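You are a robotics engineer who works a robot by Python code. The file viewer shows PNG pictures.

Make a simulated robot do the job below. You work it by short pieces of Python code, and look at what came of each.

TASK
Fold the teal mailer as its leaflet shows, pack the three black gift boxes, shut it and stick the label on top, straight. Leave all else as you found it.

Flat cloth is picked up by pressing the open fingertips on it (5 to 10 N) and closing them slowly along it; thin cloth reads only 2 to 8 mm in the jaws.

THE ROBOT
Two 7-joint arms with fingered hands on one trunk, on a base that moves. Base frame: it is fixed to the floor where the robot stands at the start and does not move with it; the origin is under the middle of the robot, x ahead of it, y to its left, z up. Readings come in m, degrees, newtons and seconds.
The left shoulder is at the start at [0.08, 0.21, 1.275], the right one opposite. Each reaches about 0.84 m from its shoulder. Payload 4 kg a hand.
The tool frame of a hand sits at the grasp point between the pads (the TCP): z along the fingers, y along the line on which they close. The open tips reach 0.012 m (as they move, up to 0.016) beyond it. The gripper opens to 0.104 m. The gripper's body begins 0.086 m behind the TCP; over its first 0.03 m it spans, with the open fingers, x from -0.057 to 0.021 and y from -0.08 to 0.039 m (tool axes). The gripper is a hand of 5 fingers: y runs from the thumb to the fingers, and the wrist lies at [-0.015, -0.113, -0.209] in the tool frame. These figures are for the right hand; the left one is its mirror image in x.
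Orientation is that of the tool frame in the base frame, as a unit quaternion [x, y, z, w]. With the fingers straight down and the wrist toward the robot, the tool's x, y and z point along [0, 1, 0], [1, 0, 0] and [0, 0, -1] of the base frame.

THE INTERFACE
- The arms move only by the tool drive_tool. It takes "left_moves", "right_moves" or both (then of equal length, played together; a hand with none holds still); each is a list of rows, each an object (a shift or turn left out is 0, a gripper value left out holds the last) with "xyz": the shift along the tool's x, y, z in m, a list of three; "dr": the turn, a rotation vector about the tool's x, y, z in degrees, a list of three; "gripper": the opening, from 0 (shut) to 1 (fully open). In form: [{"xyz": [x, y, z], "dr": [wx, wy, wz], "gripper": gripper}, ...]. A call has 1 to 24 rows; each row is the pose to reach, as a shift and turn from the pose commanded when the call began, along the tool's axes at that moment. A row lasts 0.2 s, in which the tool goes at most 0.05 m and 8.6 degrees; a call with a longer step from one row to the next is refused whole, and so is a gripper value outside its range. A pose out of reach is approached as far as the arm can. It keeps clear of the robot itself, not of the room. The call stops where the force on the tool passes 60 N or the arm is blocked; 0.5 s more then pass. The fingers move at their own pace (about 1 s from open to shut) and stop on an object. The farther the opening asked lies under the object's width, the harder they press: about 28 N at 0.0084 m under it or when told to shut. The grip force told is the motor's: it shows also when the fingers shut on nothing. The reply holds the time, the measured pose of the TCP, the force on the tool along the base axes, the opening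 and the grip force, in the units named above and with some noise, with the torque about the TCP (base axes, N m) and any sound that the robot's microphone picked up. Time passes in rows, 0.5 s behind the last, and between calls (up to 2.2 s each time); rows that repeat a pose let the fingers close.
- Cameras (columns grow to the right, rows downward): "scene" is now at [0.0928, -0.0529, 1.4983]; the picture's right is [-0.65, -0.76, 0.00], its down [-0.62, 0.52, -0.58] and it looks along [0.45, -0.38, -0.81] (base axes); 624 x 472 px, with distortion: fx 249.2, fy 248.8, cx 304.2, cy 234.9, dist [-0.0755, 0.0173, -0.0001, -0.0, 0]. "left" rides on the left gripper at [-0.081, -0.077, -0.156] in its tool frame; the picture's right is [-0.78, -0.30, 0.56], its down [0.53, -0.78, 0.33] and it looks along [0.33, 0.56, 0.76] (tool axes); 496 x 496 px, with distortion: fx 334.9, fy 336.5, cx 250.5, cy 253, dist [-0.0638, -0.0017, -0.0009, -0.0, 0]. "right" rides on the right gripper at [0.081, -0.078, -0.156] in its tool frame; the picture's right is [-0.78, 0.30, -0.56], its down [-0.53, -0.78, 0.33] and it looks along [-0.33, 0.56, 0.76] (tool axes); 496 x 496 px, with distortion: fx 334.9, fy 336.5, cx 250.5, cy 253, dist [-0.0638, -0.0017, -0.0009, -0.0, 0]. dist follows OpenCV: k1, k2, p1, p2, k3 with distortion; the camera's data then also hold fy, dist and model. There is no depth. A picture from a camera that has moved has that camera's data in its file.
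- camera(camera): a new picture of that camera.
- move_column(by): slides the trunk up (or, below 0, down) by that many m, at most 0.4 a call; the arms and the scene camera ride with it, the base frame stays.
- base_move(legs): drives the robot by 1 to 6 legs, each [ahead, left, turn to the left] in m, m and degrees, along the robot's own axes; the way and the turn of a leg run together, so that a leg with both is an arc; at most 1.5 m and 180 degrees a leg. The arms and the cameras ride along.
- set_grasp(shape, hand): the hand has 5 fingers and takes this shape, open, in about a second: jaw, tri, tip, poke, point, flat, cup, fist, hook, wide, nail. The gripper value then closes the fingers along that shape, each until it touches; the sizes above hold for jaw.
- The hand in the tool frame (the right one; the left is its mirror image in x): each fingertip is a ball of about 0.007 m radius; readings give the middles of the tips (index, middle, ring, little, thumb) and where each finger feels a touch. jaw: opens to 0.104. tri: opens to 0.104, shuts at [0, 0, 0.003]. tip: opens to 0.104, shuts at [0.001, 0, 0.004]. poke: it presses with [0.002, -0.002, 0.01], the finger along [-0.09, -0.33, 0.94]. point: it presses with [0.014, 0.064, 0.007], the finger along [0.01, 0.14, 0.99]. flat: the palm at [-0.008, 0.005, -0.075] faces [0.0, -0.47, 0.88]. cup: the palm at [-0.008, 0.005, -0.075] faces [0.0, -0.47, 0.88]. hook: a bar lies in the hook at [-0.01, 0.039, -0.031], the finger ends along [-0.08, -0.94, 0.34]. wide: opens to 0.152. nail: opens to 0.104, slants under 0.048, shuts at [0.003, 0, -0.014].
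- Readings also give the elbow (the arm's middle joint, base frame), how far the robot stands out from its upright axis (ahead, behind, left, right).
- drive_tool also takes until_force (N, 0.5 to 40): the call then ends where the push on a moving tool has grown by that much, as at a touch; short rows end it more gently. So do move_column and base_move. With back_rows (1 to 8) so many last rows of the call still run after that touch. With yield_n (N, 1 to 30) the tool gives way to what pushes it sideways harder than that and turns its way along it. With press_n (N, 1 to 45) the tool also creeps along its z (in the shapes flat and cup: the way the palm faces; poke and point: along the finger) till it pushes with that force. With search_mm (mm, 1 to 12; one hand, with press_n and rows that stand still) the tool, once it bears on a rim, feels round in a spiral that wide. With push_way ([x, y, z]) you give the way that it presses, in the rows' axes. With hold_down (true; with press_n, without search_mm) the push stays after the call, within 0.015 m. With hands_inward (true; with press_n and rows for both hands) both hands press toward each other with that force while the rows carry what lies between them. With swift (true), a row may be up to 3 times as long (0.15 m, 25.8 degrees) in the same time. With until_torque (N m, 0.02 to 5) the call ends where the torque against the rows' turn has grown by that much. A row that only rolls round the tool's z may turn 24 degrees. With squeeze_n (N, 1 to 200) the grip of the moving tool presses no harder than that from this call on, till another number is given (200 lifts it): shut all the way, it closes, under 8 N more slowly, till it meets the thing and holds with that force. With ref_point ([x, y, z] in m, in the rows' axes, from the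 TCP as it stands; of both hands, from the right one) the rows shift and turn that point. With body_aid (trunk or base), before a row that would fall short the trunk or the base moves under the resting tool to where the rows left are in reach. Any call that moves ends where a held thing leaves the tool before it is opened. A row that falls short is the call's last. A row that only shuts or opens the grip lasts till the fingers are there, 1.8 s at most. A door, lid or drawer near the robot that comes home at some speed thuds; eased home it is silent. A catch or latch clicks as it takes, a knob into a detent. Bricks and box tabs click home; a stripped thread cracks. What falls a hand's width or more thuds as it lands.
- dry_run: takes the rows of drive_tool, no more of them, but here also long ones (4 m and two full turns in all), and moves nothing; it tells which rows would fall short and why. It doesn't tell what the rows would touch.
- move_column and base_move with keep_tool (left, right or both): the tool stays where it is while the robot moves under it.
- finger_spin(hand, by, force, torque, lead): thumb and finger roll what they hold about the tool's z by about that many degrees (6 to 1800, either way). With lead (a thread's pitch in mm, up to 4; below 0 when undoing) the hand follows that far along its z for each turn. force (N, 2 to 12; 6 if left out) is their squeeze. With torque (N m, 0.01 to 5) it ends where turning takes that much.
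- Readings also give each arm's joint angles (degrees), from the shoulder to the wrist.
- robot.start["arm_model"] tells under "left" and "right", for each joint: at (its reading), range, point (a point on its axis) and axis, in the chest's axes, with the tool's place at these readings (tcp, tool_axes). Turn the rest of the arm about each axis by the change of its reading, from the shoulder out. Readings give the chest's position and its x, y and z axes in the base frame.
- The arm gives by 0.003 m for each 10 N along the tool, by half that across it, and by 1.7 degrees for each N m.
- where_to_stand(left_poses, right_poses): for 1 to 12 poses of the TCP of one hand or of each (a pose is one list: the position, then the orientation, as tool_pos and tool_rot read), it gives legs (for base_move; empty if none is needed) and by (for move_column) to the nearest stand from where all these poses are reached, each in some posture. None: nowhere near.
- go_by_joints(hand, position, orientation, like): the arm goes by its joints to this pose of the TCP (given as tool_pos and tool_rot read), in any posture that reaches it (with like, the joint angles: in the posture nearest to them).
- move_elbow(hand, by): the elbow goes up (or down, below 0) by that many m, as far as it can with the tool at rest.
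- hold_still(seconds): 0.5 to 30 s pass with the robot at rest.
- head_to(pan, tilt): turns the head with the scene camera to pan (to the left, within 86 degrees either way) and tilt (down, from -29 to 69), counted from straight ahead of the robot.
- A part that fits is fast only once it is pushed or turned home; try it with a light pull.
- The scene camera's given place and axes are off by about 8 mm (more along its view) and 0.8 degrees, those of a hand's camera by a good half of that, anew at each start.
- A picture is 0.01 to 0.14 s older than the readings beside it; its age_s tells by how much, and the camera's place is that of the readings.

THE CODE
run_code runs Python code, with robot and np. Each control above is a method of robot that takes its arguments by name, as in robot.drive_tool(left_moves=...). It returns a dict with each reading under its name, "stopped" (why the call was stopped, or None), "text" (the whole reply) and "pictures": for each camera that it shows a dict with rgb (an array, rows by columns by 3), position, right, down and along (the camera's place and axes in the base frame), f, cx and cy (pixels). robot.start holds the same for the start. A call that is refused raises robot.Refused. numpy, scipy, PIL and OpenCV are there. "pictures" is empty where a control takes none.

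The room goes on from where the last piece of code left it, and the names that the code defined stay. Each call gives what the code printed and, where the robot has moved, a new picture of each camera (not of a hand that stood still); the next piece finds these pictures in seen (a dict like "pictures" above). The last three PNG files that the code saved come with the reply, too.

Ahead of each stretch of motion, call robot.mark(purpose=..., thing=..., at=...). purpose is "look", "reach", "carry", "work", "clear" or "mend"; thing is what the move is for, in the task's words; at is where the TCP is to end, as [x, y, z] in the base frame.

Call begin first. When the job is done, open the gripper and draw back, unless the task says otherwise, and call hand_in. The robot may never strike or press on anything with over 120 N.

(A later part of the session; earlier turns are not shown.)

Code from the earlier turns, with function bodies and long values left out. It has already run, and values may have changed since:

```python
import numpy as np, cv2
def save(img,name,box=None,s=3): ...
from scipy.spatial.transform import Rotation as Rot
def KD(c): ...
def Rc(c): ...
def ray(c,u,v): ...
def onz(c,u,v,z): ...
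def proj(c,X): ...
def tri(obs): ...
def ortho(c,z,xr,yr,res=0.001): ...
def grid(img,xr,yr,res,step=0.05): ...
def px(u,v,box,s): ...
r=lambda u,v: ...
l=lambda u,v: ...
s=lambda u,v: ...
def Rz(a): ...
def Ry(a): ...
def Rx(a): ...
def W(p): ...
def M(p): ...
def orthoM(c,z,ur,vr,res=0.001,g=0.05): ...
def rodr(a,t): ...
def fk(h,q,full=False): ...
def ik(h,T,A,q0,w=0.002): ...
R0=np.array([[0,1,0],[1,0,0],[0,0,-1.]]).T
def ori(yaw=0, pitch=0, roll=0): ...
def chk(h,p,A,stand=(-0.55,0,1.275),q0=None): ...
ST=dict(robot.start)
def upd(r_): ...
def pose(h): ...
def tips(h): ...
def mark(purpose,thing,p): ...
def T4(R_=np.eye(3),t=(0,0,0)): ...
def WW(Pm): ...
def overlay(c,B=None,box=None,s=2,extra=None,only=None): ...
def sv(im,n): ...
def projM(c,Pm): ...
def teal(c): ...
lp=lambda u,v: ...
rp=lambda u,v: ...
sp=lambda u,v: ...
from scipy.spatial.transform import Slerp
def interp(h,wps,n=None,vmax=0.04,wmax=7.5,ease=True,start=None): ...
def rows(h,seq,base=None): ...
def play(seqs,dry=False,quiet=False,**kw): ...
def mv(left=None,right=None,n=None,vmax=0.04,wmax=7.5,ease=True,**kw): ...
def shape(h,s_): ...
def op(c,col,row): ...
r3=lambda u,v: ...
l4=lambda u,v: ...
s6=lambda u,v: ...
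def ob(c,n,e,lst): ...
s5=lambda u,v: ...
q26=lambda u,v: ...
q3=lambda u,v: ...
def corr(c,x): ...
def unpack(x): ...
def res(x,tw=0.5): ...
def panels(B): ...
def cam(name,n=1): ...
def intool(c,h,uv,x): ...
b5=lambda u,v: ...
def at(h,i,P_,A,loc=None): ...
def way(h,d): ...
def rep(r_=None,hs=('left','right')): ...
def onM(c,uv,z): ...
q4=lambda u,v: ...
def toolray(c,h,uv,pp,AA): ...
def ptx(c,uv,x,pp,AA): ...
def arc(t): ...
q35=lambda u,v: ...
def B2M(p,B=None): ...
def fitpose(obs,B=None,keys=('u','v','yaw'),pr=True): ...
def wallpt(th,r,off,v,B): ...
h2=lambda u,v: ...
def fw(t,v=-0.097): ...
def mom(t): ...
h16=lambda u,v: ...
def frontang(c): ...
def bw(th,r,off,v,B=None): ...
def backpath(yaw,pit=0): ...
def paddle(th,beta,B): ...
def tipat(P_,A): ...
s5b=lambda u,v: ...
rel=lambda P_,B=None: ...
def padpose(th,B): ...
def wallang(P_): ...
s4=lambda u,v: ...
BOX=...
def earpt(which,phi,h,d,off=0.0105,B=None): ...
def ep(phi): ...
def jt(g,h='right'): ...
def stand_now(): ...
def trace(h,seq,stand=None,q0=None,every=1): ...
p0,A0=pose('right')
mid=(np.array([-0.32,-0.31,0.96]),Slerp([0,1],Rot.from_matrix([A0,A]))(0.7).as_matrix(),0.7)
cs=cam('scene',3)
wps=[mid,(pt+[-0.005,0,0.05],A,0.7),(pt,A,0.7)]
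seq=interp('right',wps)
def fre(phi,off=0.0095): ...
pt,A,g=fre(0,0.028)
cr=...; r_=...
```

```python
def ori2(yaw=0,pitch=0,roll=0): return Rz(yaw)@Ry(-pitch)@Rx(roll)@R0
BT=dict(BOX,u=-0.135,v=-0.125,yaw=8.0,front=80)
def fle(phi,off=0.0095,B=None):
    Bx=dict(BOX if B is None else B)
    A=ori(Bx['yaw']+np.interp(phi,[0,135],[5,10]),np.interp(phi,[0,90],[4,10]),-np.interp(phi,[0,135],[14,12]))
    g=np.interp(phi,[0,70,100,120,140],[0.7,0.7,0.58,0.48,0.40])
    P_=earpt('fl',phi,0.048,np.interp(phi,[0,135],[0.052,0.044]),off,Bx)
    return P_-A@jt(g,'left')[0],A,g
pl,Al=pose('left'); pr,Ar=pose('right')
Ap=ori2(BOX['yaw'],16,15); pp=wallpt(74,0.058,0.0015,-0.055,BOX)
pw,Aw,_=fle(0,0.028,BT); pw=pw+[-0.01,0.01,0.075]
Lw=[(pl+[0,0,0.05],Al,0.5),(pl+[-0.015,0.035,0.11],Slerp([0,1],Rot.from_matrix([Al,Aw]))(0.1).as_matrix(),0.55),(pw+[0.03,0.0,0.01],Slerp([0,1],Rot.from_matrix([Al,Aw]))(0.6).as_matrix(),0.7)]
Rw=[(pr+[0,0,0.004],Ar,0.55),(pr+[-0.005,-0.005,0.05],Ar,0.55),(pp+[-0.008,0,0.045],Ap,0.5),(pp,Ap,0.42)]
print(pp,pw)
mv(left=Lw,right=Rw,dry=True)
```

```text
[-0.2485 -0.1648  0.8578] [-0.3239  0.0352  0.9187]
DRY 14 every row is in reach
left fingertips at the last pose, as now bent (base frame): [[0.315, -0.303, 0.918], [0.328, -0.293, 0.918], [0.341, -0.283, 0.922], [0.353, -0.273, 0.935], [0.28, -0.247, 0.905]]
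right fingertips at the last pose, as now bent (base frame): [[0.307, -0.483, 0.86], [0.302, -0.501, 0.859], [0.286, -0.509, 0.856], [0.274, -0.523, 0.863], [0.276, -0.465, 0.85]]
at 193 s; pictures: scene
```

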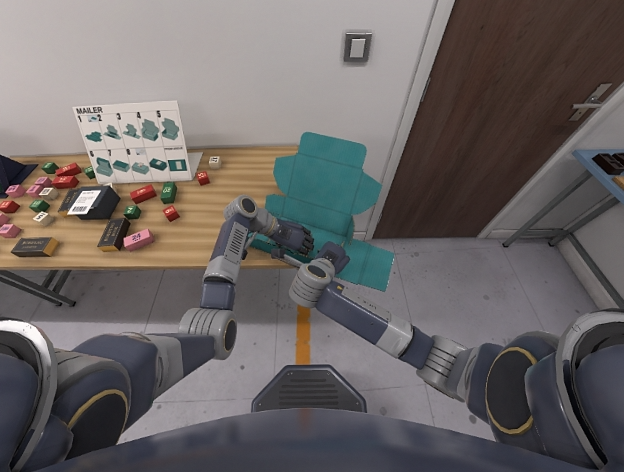

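```python
mark('reach','front wall of the mailer',pp)
r_=mv(left=Lw,right=Rw)
print(np.round(rel(tips('right')),4))
cr=cam('right',2); cl=cam('left',2); cs=cam('scene',2)
Bx=dict(BOX,front=74,efr=85)
sv(overlay(cr,Bx,None,1.6,only=['back','ebr','front','efr','floor']),'a')
sv(overlay(cl,Bx,None,1.6,only=['back','ebr','front','efr','floor']),'b')
```

```text
t 196.8 stopped: None
  left p [-0.2941  0.0325  0.9165] z [ 0.18 -0.12 -0.98] y [ 0.78 -0.59  0.21] F [-1.  -0.6  0. ] op 0.074 gf 0.0 q [  1 -10  19 118  43 -78 -54]
  right p [-0.2494 -0.1668  0.8569] z [ 0.34  0.13 -0.93] y [ 0.88 -0.38  0.27] F [-0.  -0.6 -0.5] op 0.0442 gf 0.0 q [  42   15 -104   96  -39  -77   95]
[[-0.0654 -0.0505  0.8633]
 [-0.0647 -0.0674  0.8579]
 [-0.0636 -0.0833  0.8586]
 [-0.0636 -0.1011  0.8661]
 [-0.1221 -0.0567  0.8461]]
at 197 s; pictures: scene, right, left, a.png, b.png
```

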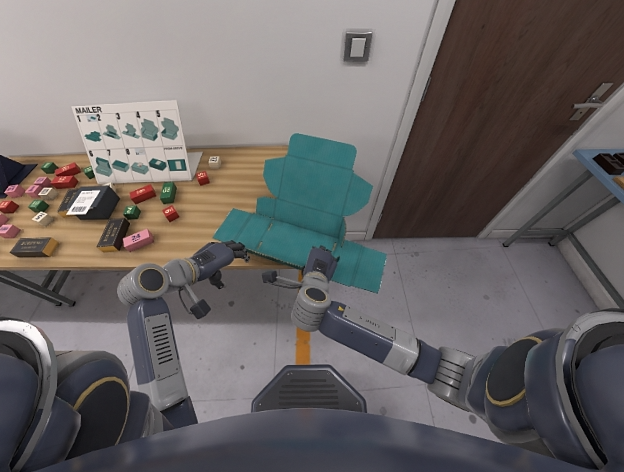

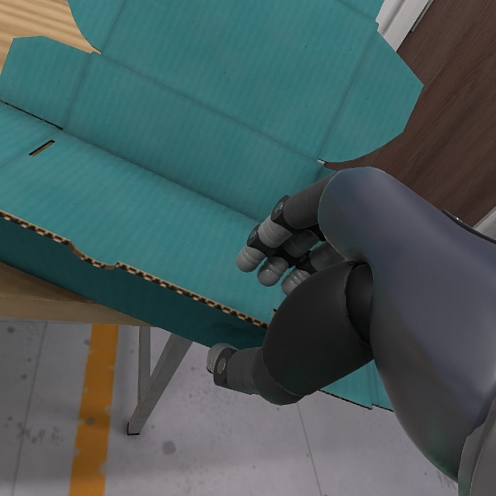

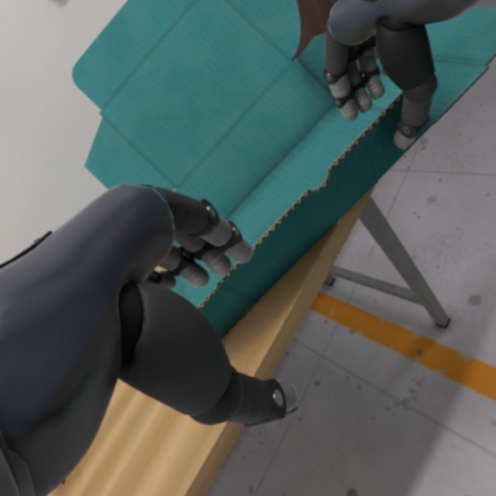

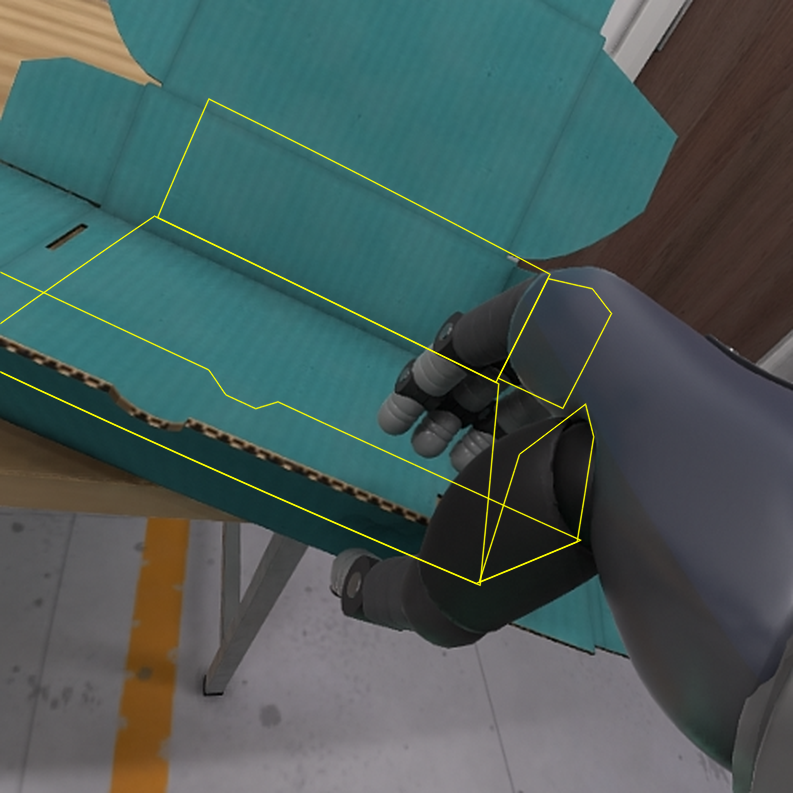

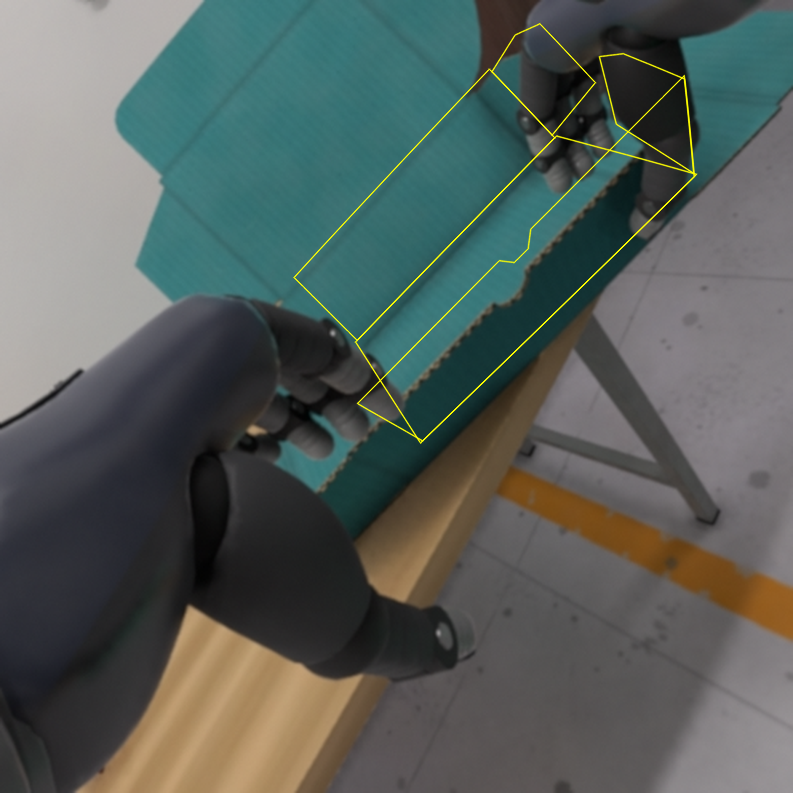

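```python
cr=cam('right',3); cs=cam('scene',3)
sv(overlay(cs,None,(200,120,400,310),5),'a')
sv(overlay(cr,None,(0,0,496,496),2),'b')
```

```text
at 197 s; pictures: a.png, b.png
```

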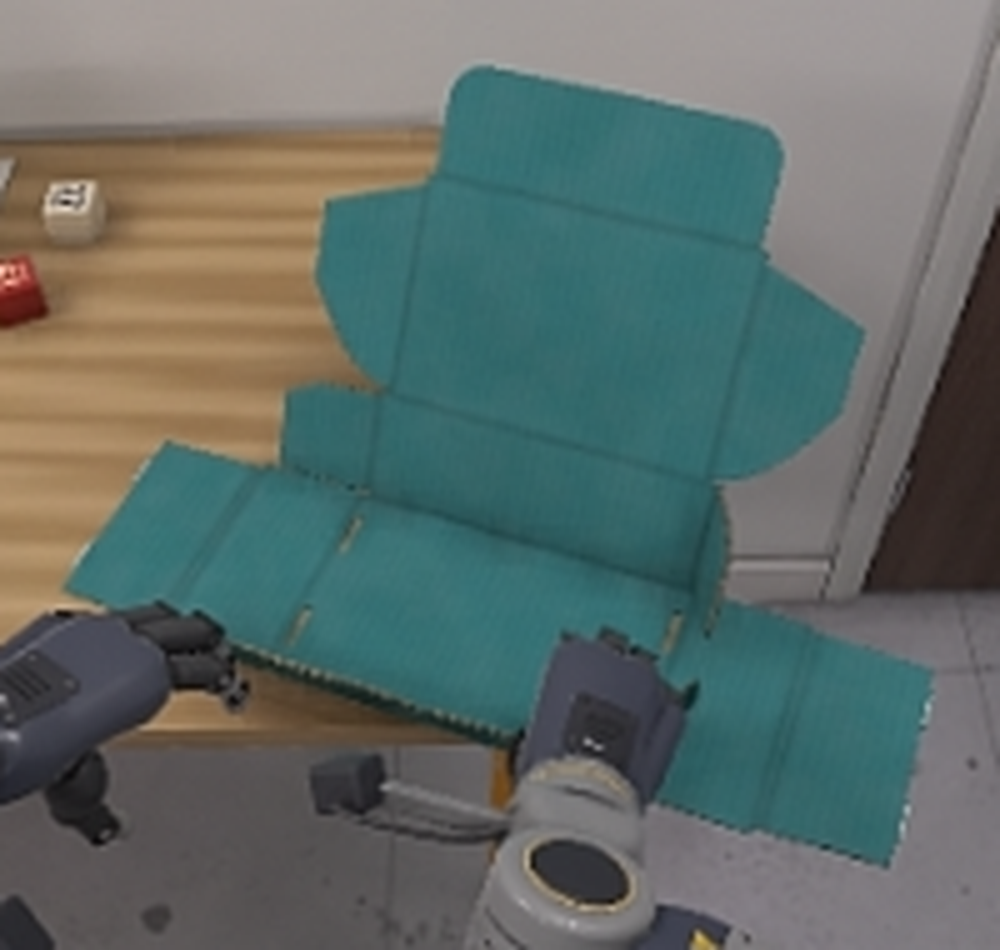

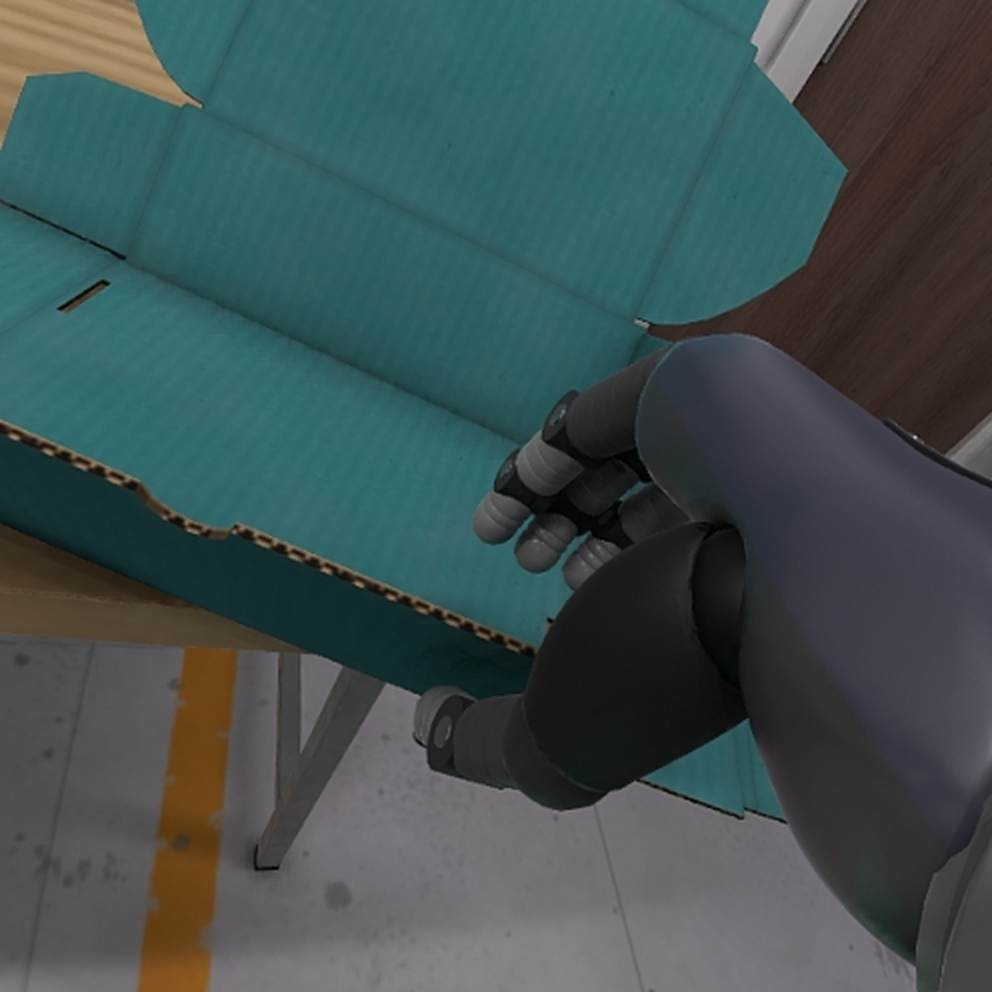

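```python
def S(x,y,box=(200,120),s=5): return np.array([box[0]+(x+0.5)/s-0.5,box[1]+(y+0.5)/s-0.5])
def R2(x,y,s=2): return np.array([(x+0.5)/s-0.5,(y+0.5)/s-0.5])
obs=[(cs,S(168,441),'il',2),(cs,S(64,590),'il',3),(cs,S(934,674),'ir',2),(cs,S(888,866),'ir',3),
     (cs,S(326,202),'fl',5),(cs,S(864,330),'fr',5),(cr,R2(847,172),'fr',5),(cr,R2(84,296),'slot0','c'),
     (cr,R2(138,484),'front',3),(cr,R2(236,528),'front',6),(cr,R2(188,104),'back',2),(cr,R2(742,818),'orr',3)]
B=fitpose(obs,BOX,keys=('u','v','yaw','front','back','lid'))
BOX.update({k:B[k] for k in ('u','v','yaw','front','back','lid')}); BOX['efr']=85
sv(overlay(cs,BOX,(200,120,400,310),5),'a'); sv(overlay(cr,BOX,None,2),'b')
print(np.round(rel(tips('right')),4))
```

```text
{'u': np.float64(-0.1471), 'v': np.float64(-0.1248), 'yaw': np.float64(-21.3148), 'front': np.float64(71.0104), 'back': np.float64(58.079), 'lid': np.float64(-1.6765)} res [-0.5 -0.8 -0.8 -0.7  0.1 -0.3  0.2  0.9  0.  -0.7  0.8  0.9  0.3  0.8
 -0.1  1.6  0.   0.6  0.1 -0.5 -0.4  0.4 -1.1 -0.9]
[[-0.0512 -0.0706  0.8633]
 [-0.051  -0.0875  0.8579]
 [-0.0505 -0.1034  0.8586]
 [-0.0511 -0.1212  0.8661]
 [-0.1081 -0.0748  0.8461]]
at 197 s; pictures: a.png, b.png
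```

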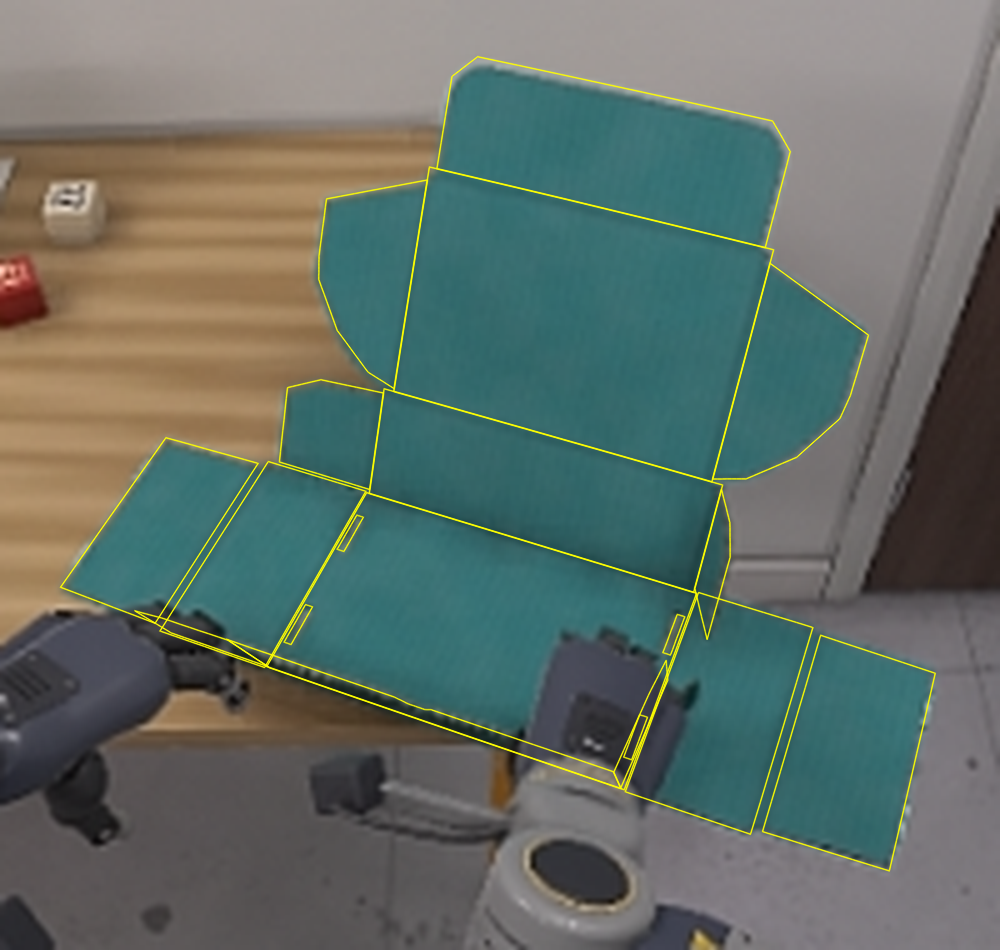

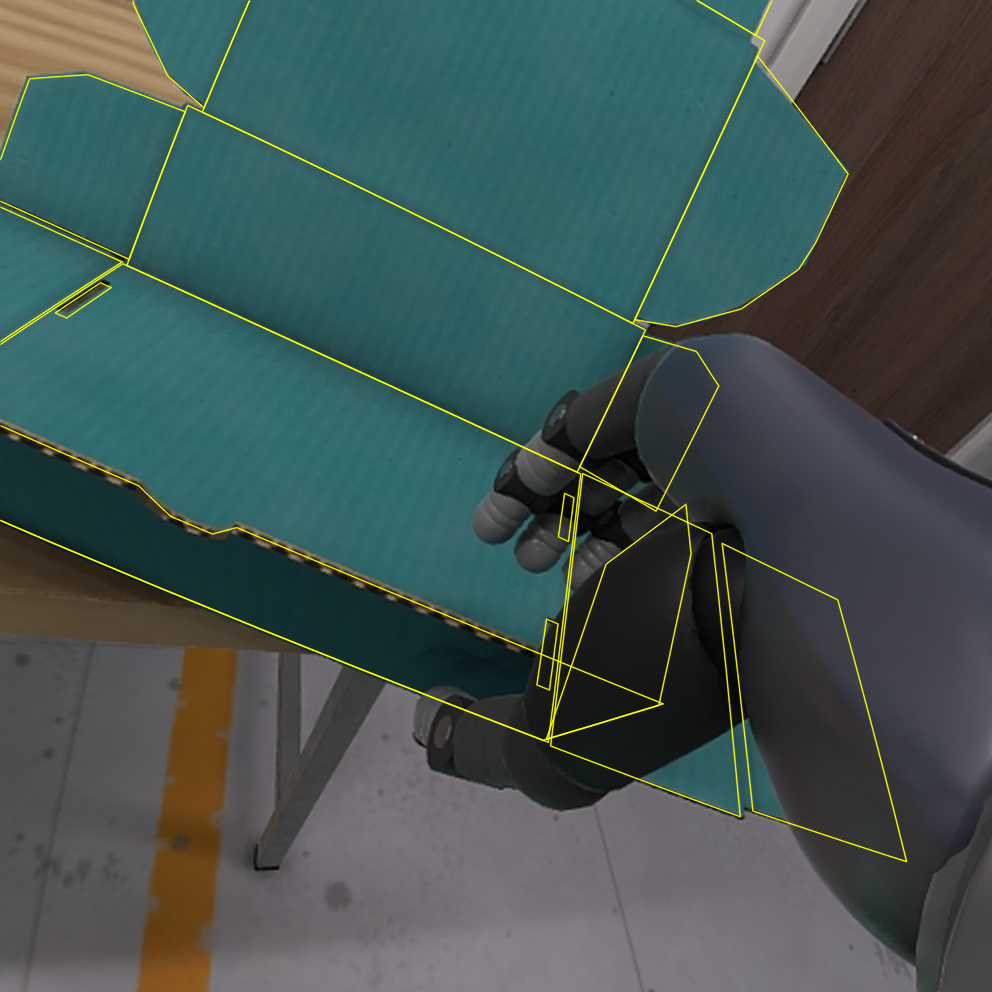

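```python
BOX['lid']=-4
Ap=ori2(BOX['yaw'],18,15); pp=wallpt(71.5,0.058,0.0005,-0.045,BOX)
mark('reach','front wall of the mailer',pp)
r_=play({'right':interp('right',[(pp,Ap,0.3)],n=3,ease=False)+[(pp,Ap,0.0)]},squeeze_n=22)
print(np.round(rel(tips('right')),4))
cr=cam('right',2); cs=cam('scene',2)
sv(overlay(cs,BOX,(200,120,400,310),5),'a'); sv(overlay(cr,BOX,None,2),'b')
```

```text
t 199.2 stopped: None
  > right_touch: [[0.0059, -0.0006, 0.0049], [-0.011, 0.0, 0.0035], [-0.0279, 0.0, 0.001], [-0.0433, -0.0006, -0.012], [0.0006, -0.003, 0.0028]]
  right p [-0.2527 -0.132   0.8582] z [ 0.37  0.13 -0.92] y [ 0.89 -0.34  0.31] F [1.1 1.2 0.2] op 0.0001 gf 22.0 q [ 24  12 -89  92 -43 -77  96]
[[-0.0903 -0.0382  0.8575]
 [-0.0874 -0.0548  0.8544]
 [-0.0879 -0.0718  0.8523]
 [-0.0918 -0.0905  0.8597]
 [-0.1027 -0.044   0.8538]]
at 199 s; pictures: scene, right, a.png, b.png
```

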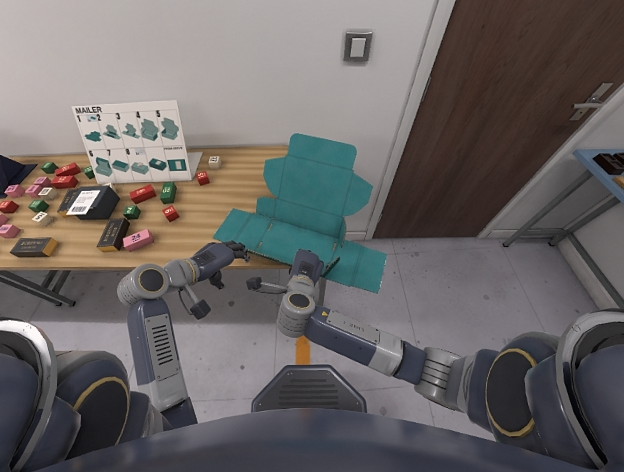

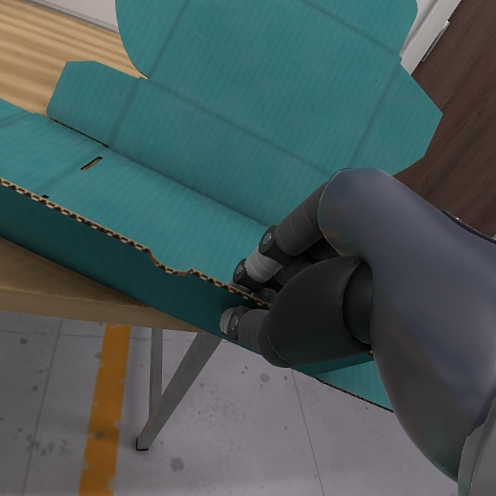

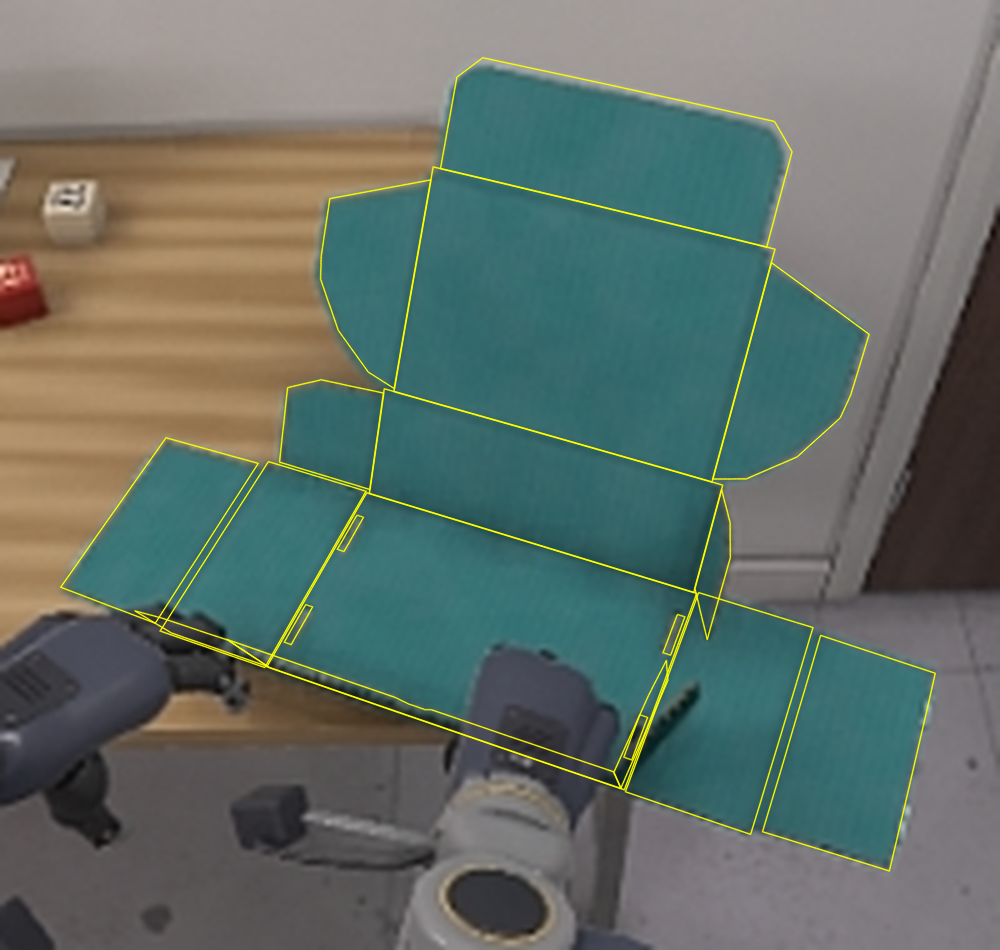

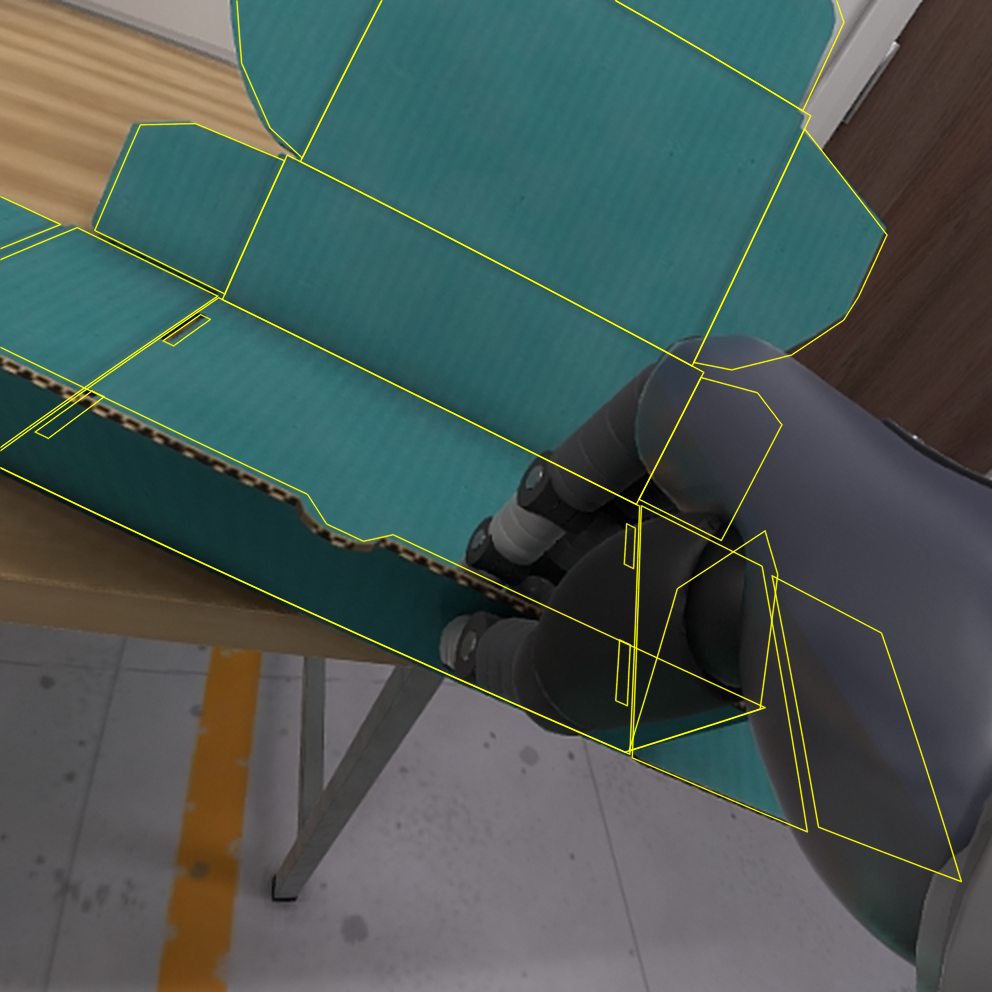

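```python
BOX['efr']=70; BOX['front']=70
BT=dict(BOX,u=-0.143,v=-0.122,yaw=8.0,front=80)
def grasp_pose(Bx,dz=0.0,lag=0.0):
    return wallpt(Bx['front']+1.5,0.058,0.0005,-0.045,Bx)+[0,0,dz], ori2(Bx['yaw']+lag,88-Bx['front'],15), None
n=12; w=np.ones(n); w[0]=0.5; w[-1]=0.4; w[-2]=0.8; s_=np.cumsum(w)/w.sum()
Rs=[grasp_pose({**BOX,**{k:BOX[k]+(BT[k]-BOX[k])*x for k in ('u','v','yaw','front')}},0.0005,1.0*x) for x in s_]
pw,Aw,_=fle(0,0.028,BT); pw=pw+[-0.005,0.0,0.07]
Ls=interp('left',[(pw,Aw,0.7)],n=n)
play({'right':Rs,'left':Ls},dry=True)
mark('carry','the mailer',Rs[-1][0])
r_=play({'right':Rs,'left':Ls})
cr=cam('right',2); cs=cam('scene',3); cl=cam('left',2)
sv(overlay(cs,BT,(200,120,400,310),5),'a'); sv(overlay(cr,BT,None,2),'b')
```

```text
DRY 12 every row is in reach
left fingertips at the last pose, as now bent (base frame): [[0.311, -0.276, 0.914], [0.313, -0.26, 0.91], [0.313, -0.244, 0.909], [0.314, -0.225, 0.919], [0.225, -0.266, 0.907]]
right fingertips at the last pose, as now bent (base frame): [[0.318, -0.49, 0.858], [0.317, -0.506, 0.854], [0.314, -0.523, 0.852], [0.31, -0.541, 0.861], [0.304, -0.494, 0.856]]
t 202.0 stopped: None
  > right_touch: [[0.0069, 0.0039, 0.0055], [-0.0082, -0.0006, 0.004], -, -, [0.0006, -0.0028, 0.0017]]
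  right p [-0.2198 -0.1778  0.8602] z [ 0.1   0.28 -0.96] y [0.98 0.14 0.14] F [-0.4 -0.2  2.3] op 0.0001 gf 21.9 q [  51   40 -108   99    4  -49   69]
  left p [-0.3258  0.0278  0.9127] z [ 0.12 -0.22 -0.97] y [0.97 0.25 0.07] F [-0.4 -0.1 -0.3] op 0.074 gf 0.0 q [  8 -26  -4 130   4 -62  13]
at 202 s; pictures: scene, right, left, a.png, b.png
```

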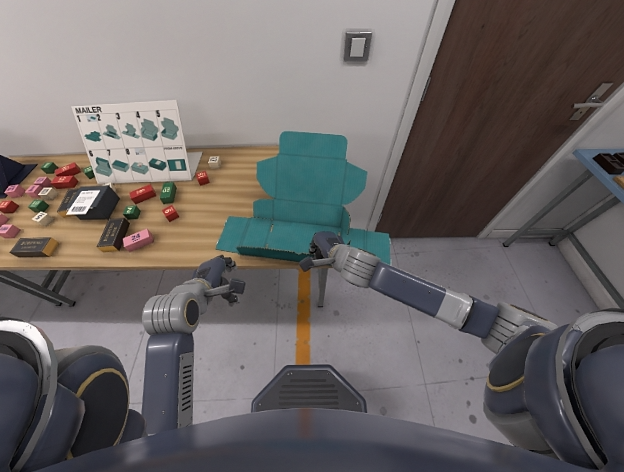

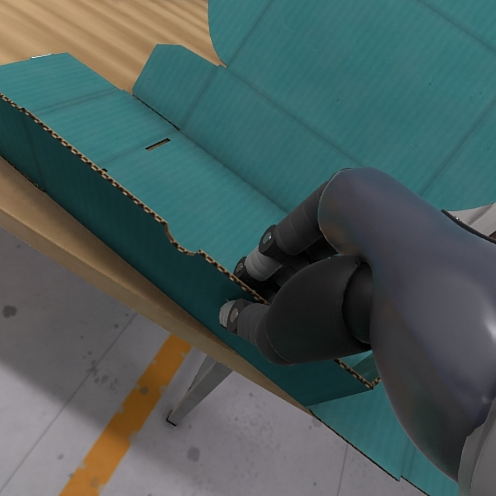

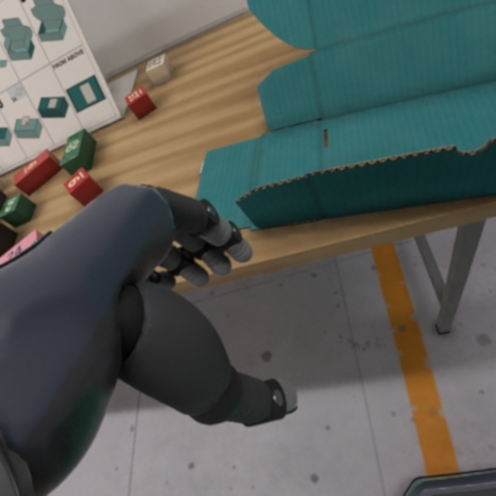

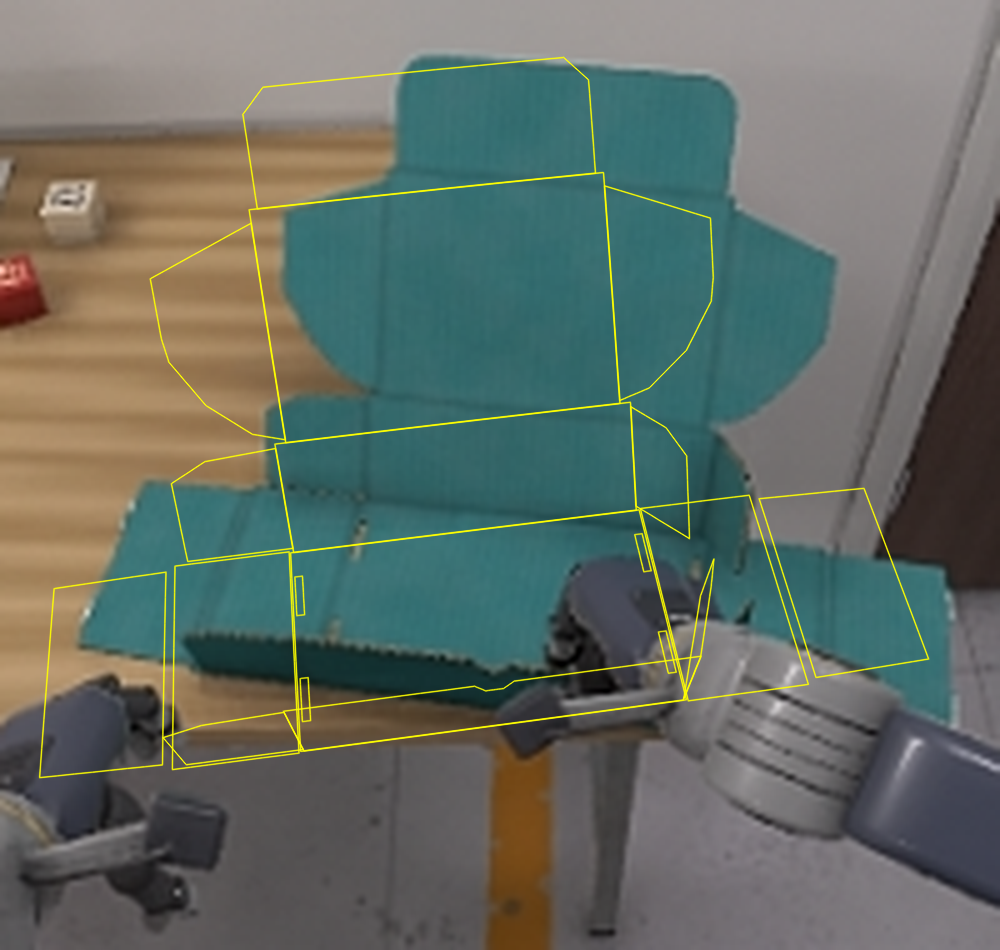

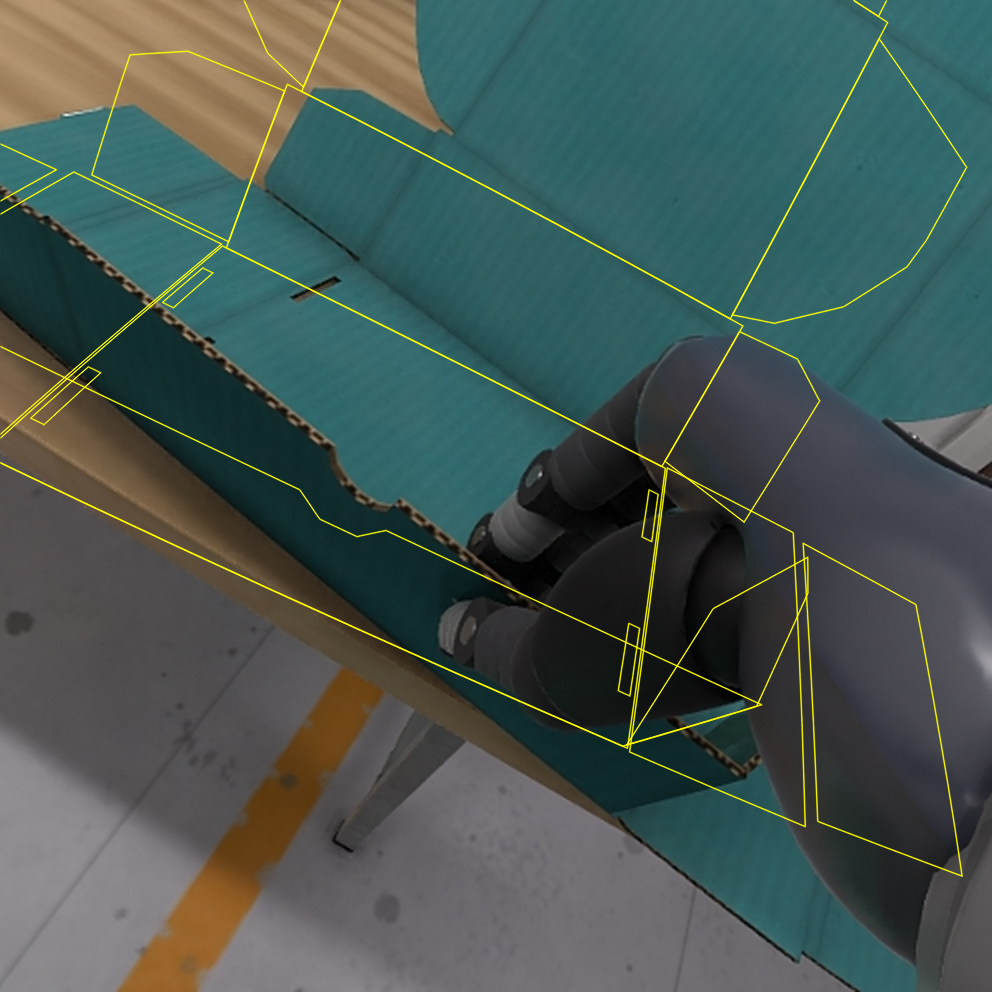

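```python
obs=[(cs,S(146,482),'il',2),(cs,S(80,646),'il',3),(cs,S(944,568),'ir',2),
     (cs,S(285,213),'fl',5),(cs,S(836,260),'fr',5),(cr,R2(316,289),'slot0','c'),(cr,R2(135,105),'il',2),
     (cr,R2(329,446),'front',3),(cr,R2(400,503),'front',6),(cr,R2(438,131),'back',2),(cr,R2(800,962),'orr',3)]
B=fitpose(obs,BT,keys=('u','v','yaw','front','back'))
BOX.update({k:B[k] for k in ('u','v','yaw','front','back')})
print(np.round(rel(tips('right')),4), rel(pose('right')[0]))
pr,Ar=pose('right'); vrel=rel(pr)[1]
pt=wallpt(BOX['front']+1.5,0.058,0.0005,vrel,BT); print(pt)
Rw=[(pr+[0,0,0.003],Ar,None),(np.r_[pt[:2],pr[2]+0.003],Rz(14)@Ar,None)]
mv(right=Rw,dry=True)
```

```text
{'u': np.float64(-0.1326), 'v': np.float64(-0.1471), 'yaw': np.float64(-8.9118), 'front': np.float64(81.3359), 'back': np.float64(57.0518)} res [-0.4 -0.5 -0.8  0.2  0.6  0.8  0.6 -0.6  1.   0.3 -0.5 -0.8 -0.9 -2.4
  1.3  1.1 -0.1  0.1  2.7 -2.  -2.  -0.1]
[[-0.0773 -0.0345  0.8578]
 [-0.0744 -0.0522  0.8558]
 [-0.0732 -0.0695  0.8548]
 [-0.0668 -0.0849  0.8622]
 [-0.088  -0.043   0.8572]] [-0.0814 -0.0438  0.8602]
[-0.2203 -0.1771  0.86  ]
DRY 4 every row is in reach
right fingertips at the last pose, as now bent (base frame): [[0.318, -0.487, 0.861], [0.317, -0.504, 0.858], [0.315, -0.521, 0.858], [0.318, -0.539, 0.865], [0.306, -0.493, 0.86]]
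at 202 s; pictures: scene
```

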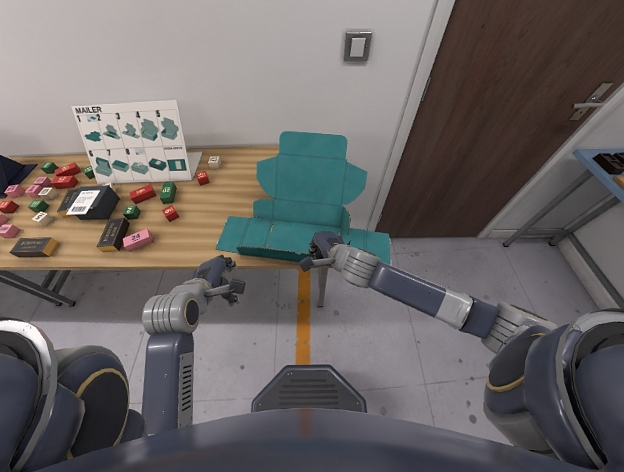

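```python
mark('carry','the mailer',Rw[-1][0])
r_=mv(right=Rw,n=7)
cr=cam('right',2); cs=cam('scene',3)
sv(overlay(cs,BT,(200,120,400,310),5),'a'); sv(overlay(cr,BT,None,2),'b')
```

```text
t 203.9 stopped: None
  > right_touch: [[0.0068, 0.004, 0.0049], [-0.0082, -0.0011, 0.0037], [-0.0261, -0.0045, -0.0019], -, [0.0004, -0.0016, 0.0028]]
  right p [-0.2211 -0.1783  0.8616] z [ 0.03  0.29 -0.96] y [0.91 0.38 0.14] F [ 0.3 -0.2 -0.3] op 0.0001 gf 22.1 q [  49   52 -112   97   21  -36   58]
at 204 s; pictures: scene, right, a.png, b.png
```

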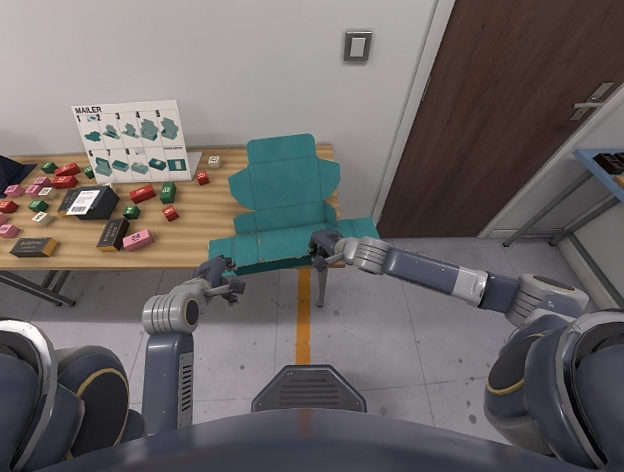

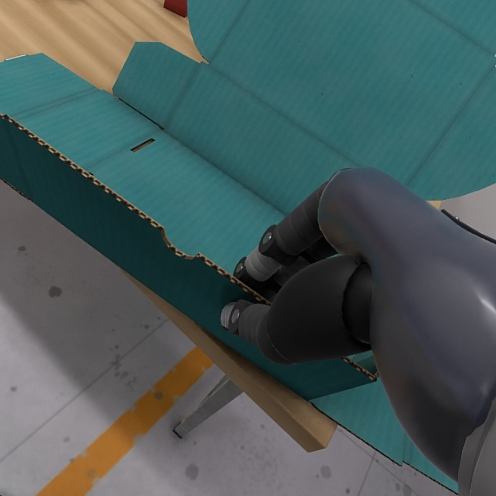

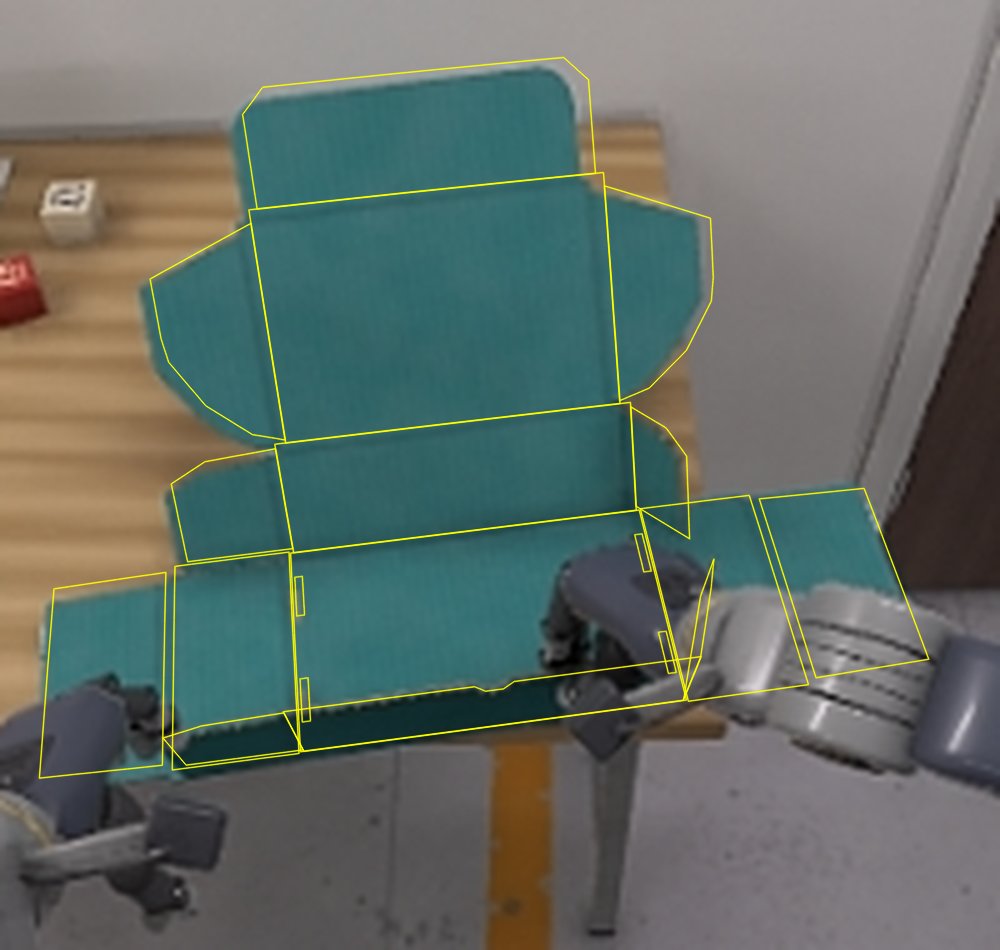

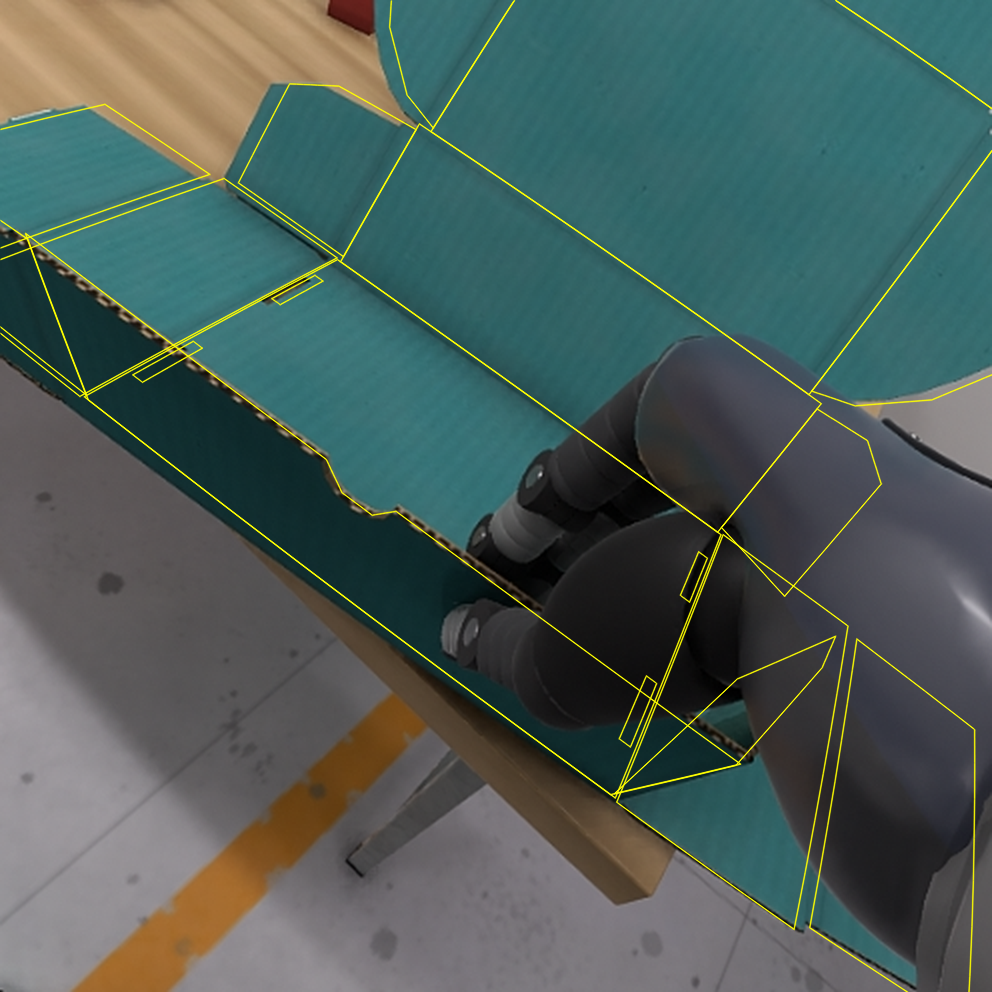

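```python
pr,Ar=pose('right')
d=-Rz(9)@np.array([-np.cos(np.radians(81)),0,np.sin(np.radians(81))])
mark('work','front wall of the mailer',pr-[0,0,0.004])
r_=play({'right':[(pr+d*0.002,Ar,None)]*5},press_n=16,push_way=way('right',d),hold_down=True)
cr=cam('right',3); cs=cam('scene',3); cl=cam('left',3)
sv(overlay(cs,None,(200,120,400,310),5),'a'); sv(overlay(cr,None,None,2),'b'); sv(overlay(cl,None,None,2),'c')
```

```text
t 205.1 stopped: None
  > right_touch: [[0.0072, 0.003, 0.0046], [-0.0091, -0.001, 0.0041], [-0.026, -0.0049, -0.0007], -, [0.0007, -0.0016, 0.0027]]
  right p [-0.2206 -0.1762  0.8598] z [ 0.03  0.3  -0.95] y [0.91 0.38 0.15] F [-2.6 -1.5 14.7] op 0.0001 gf 22.1 q [  49   51 -112   96   20  -34   58]
at 205 s; pictures: scene, right, a.png, b.png, c.png
```

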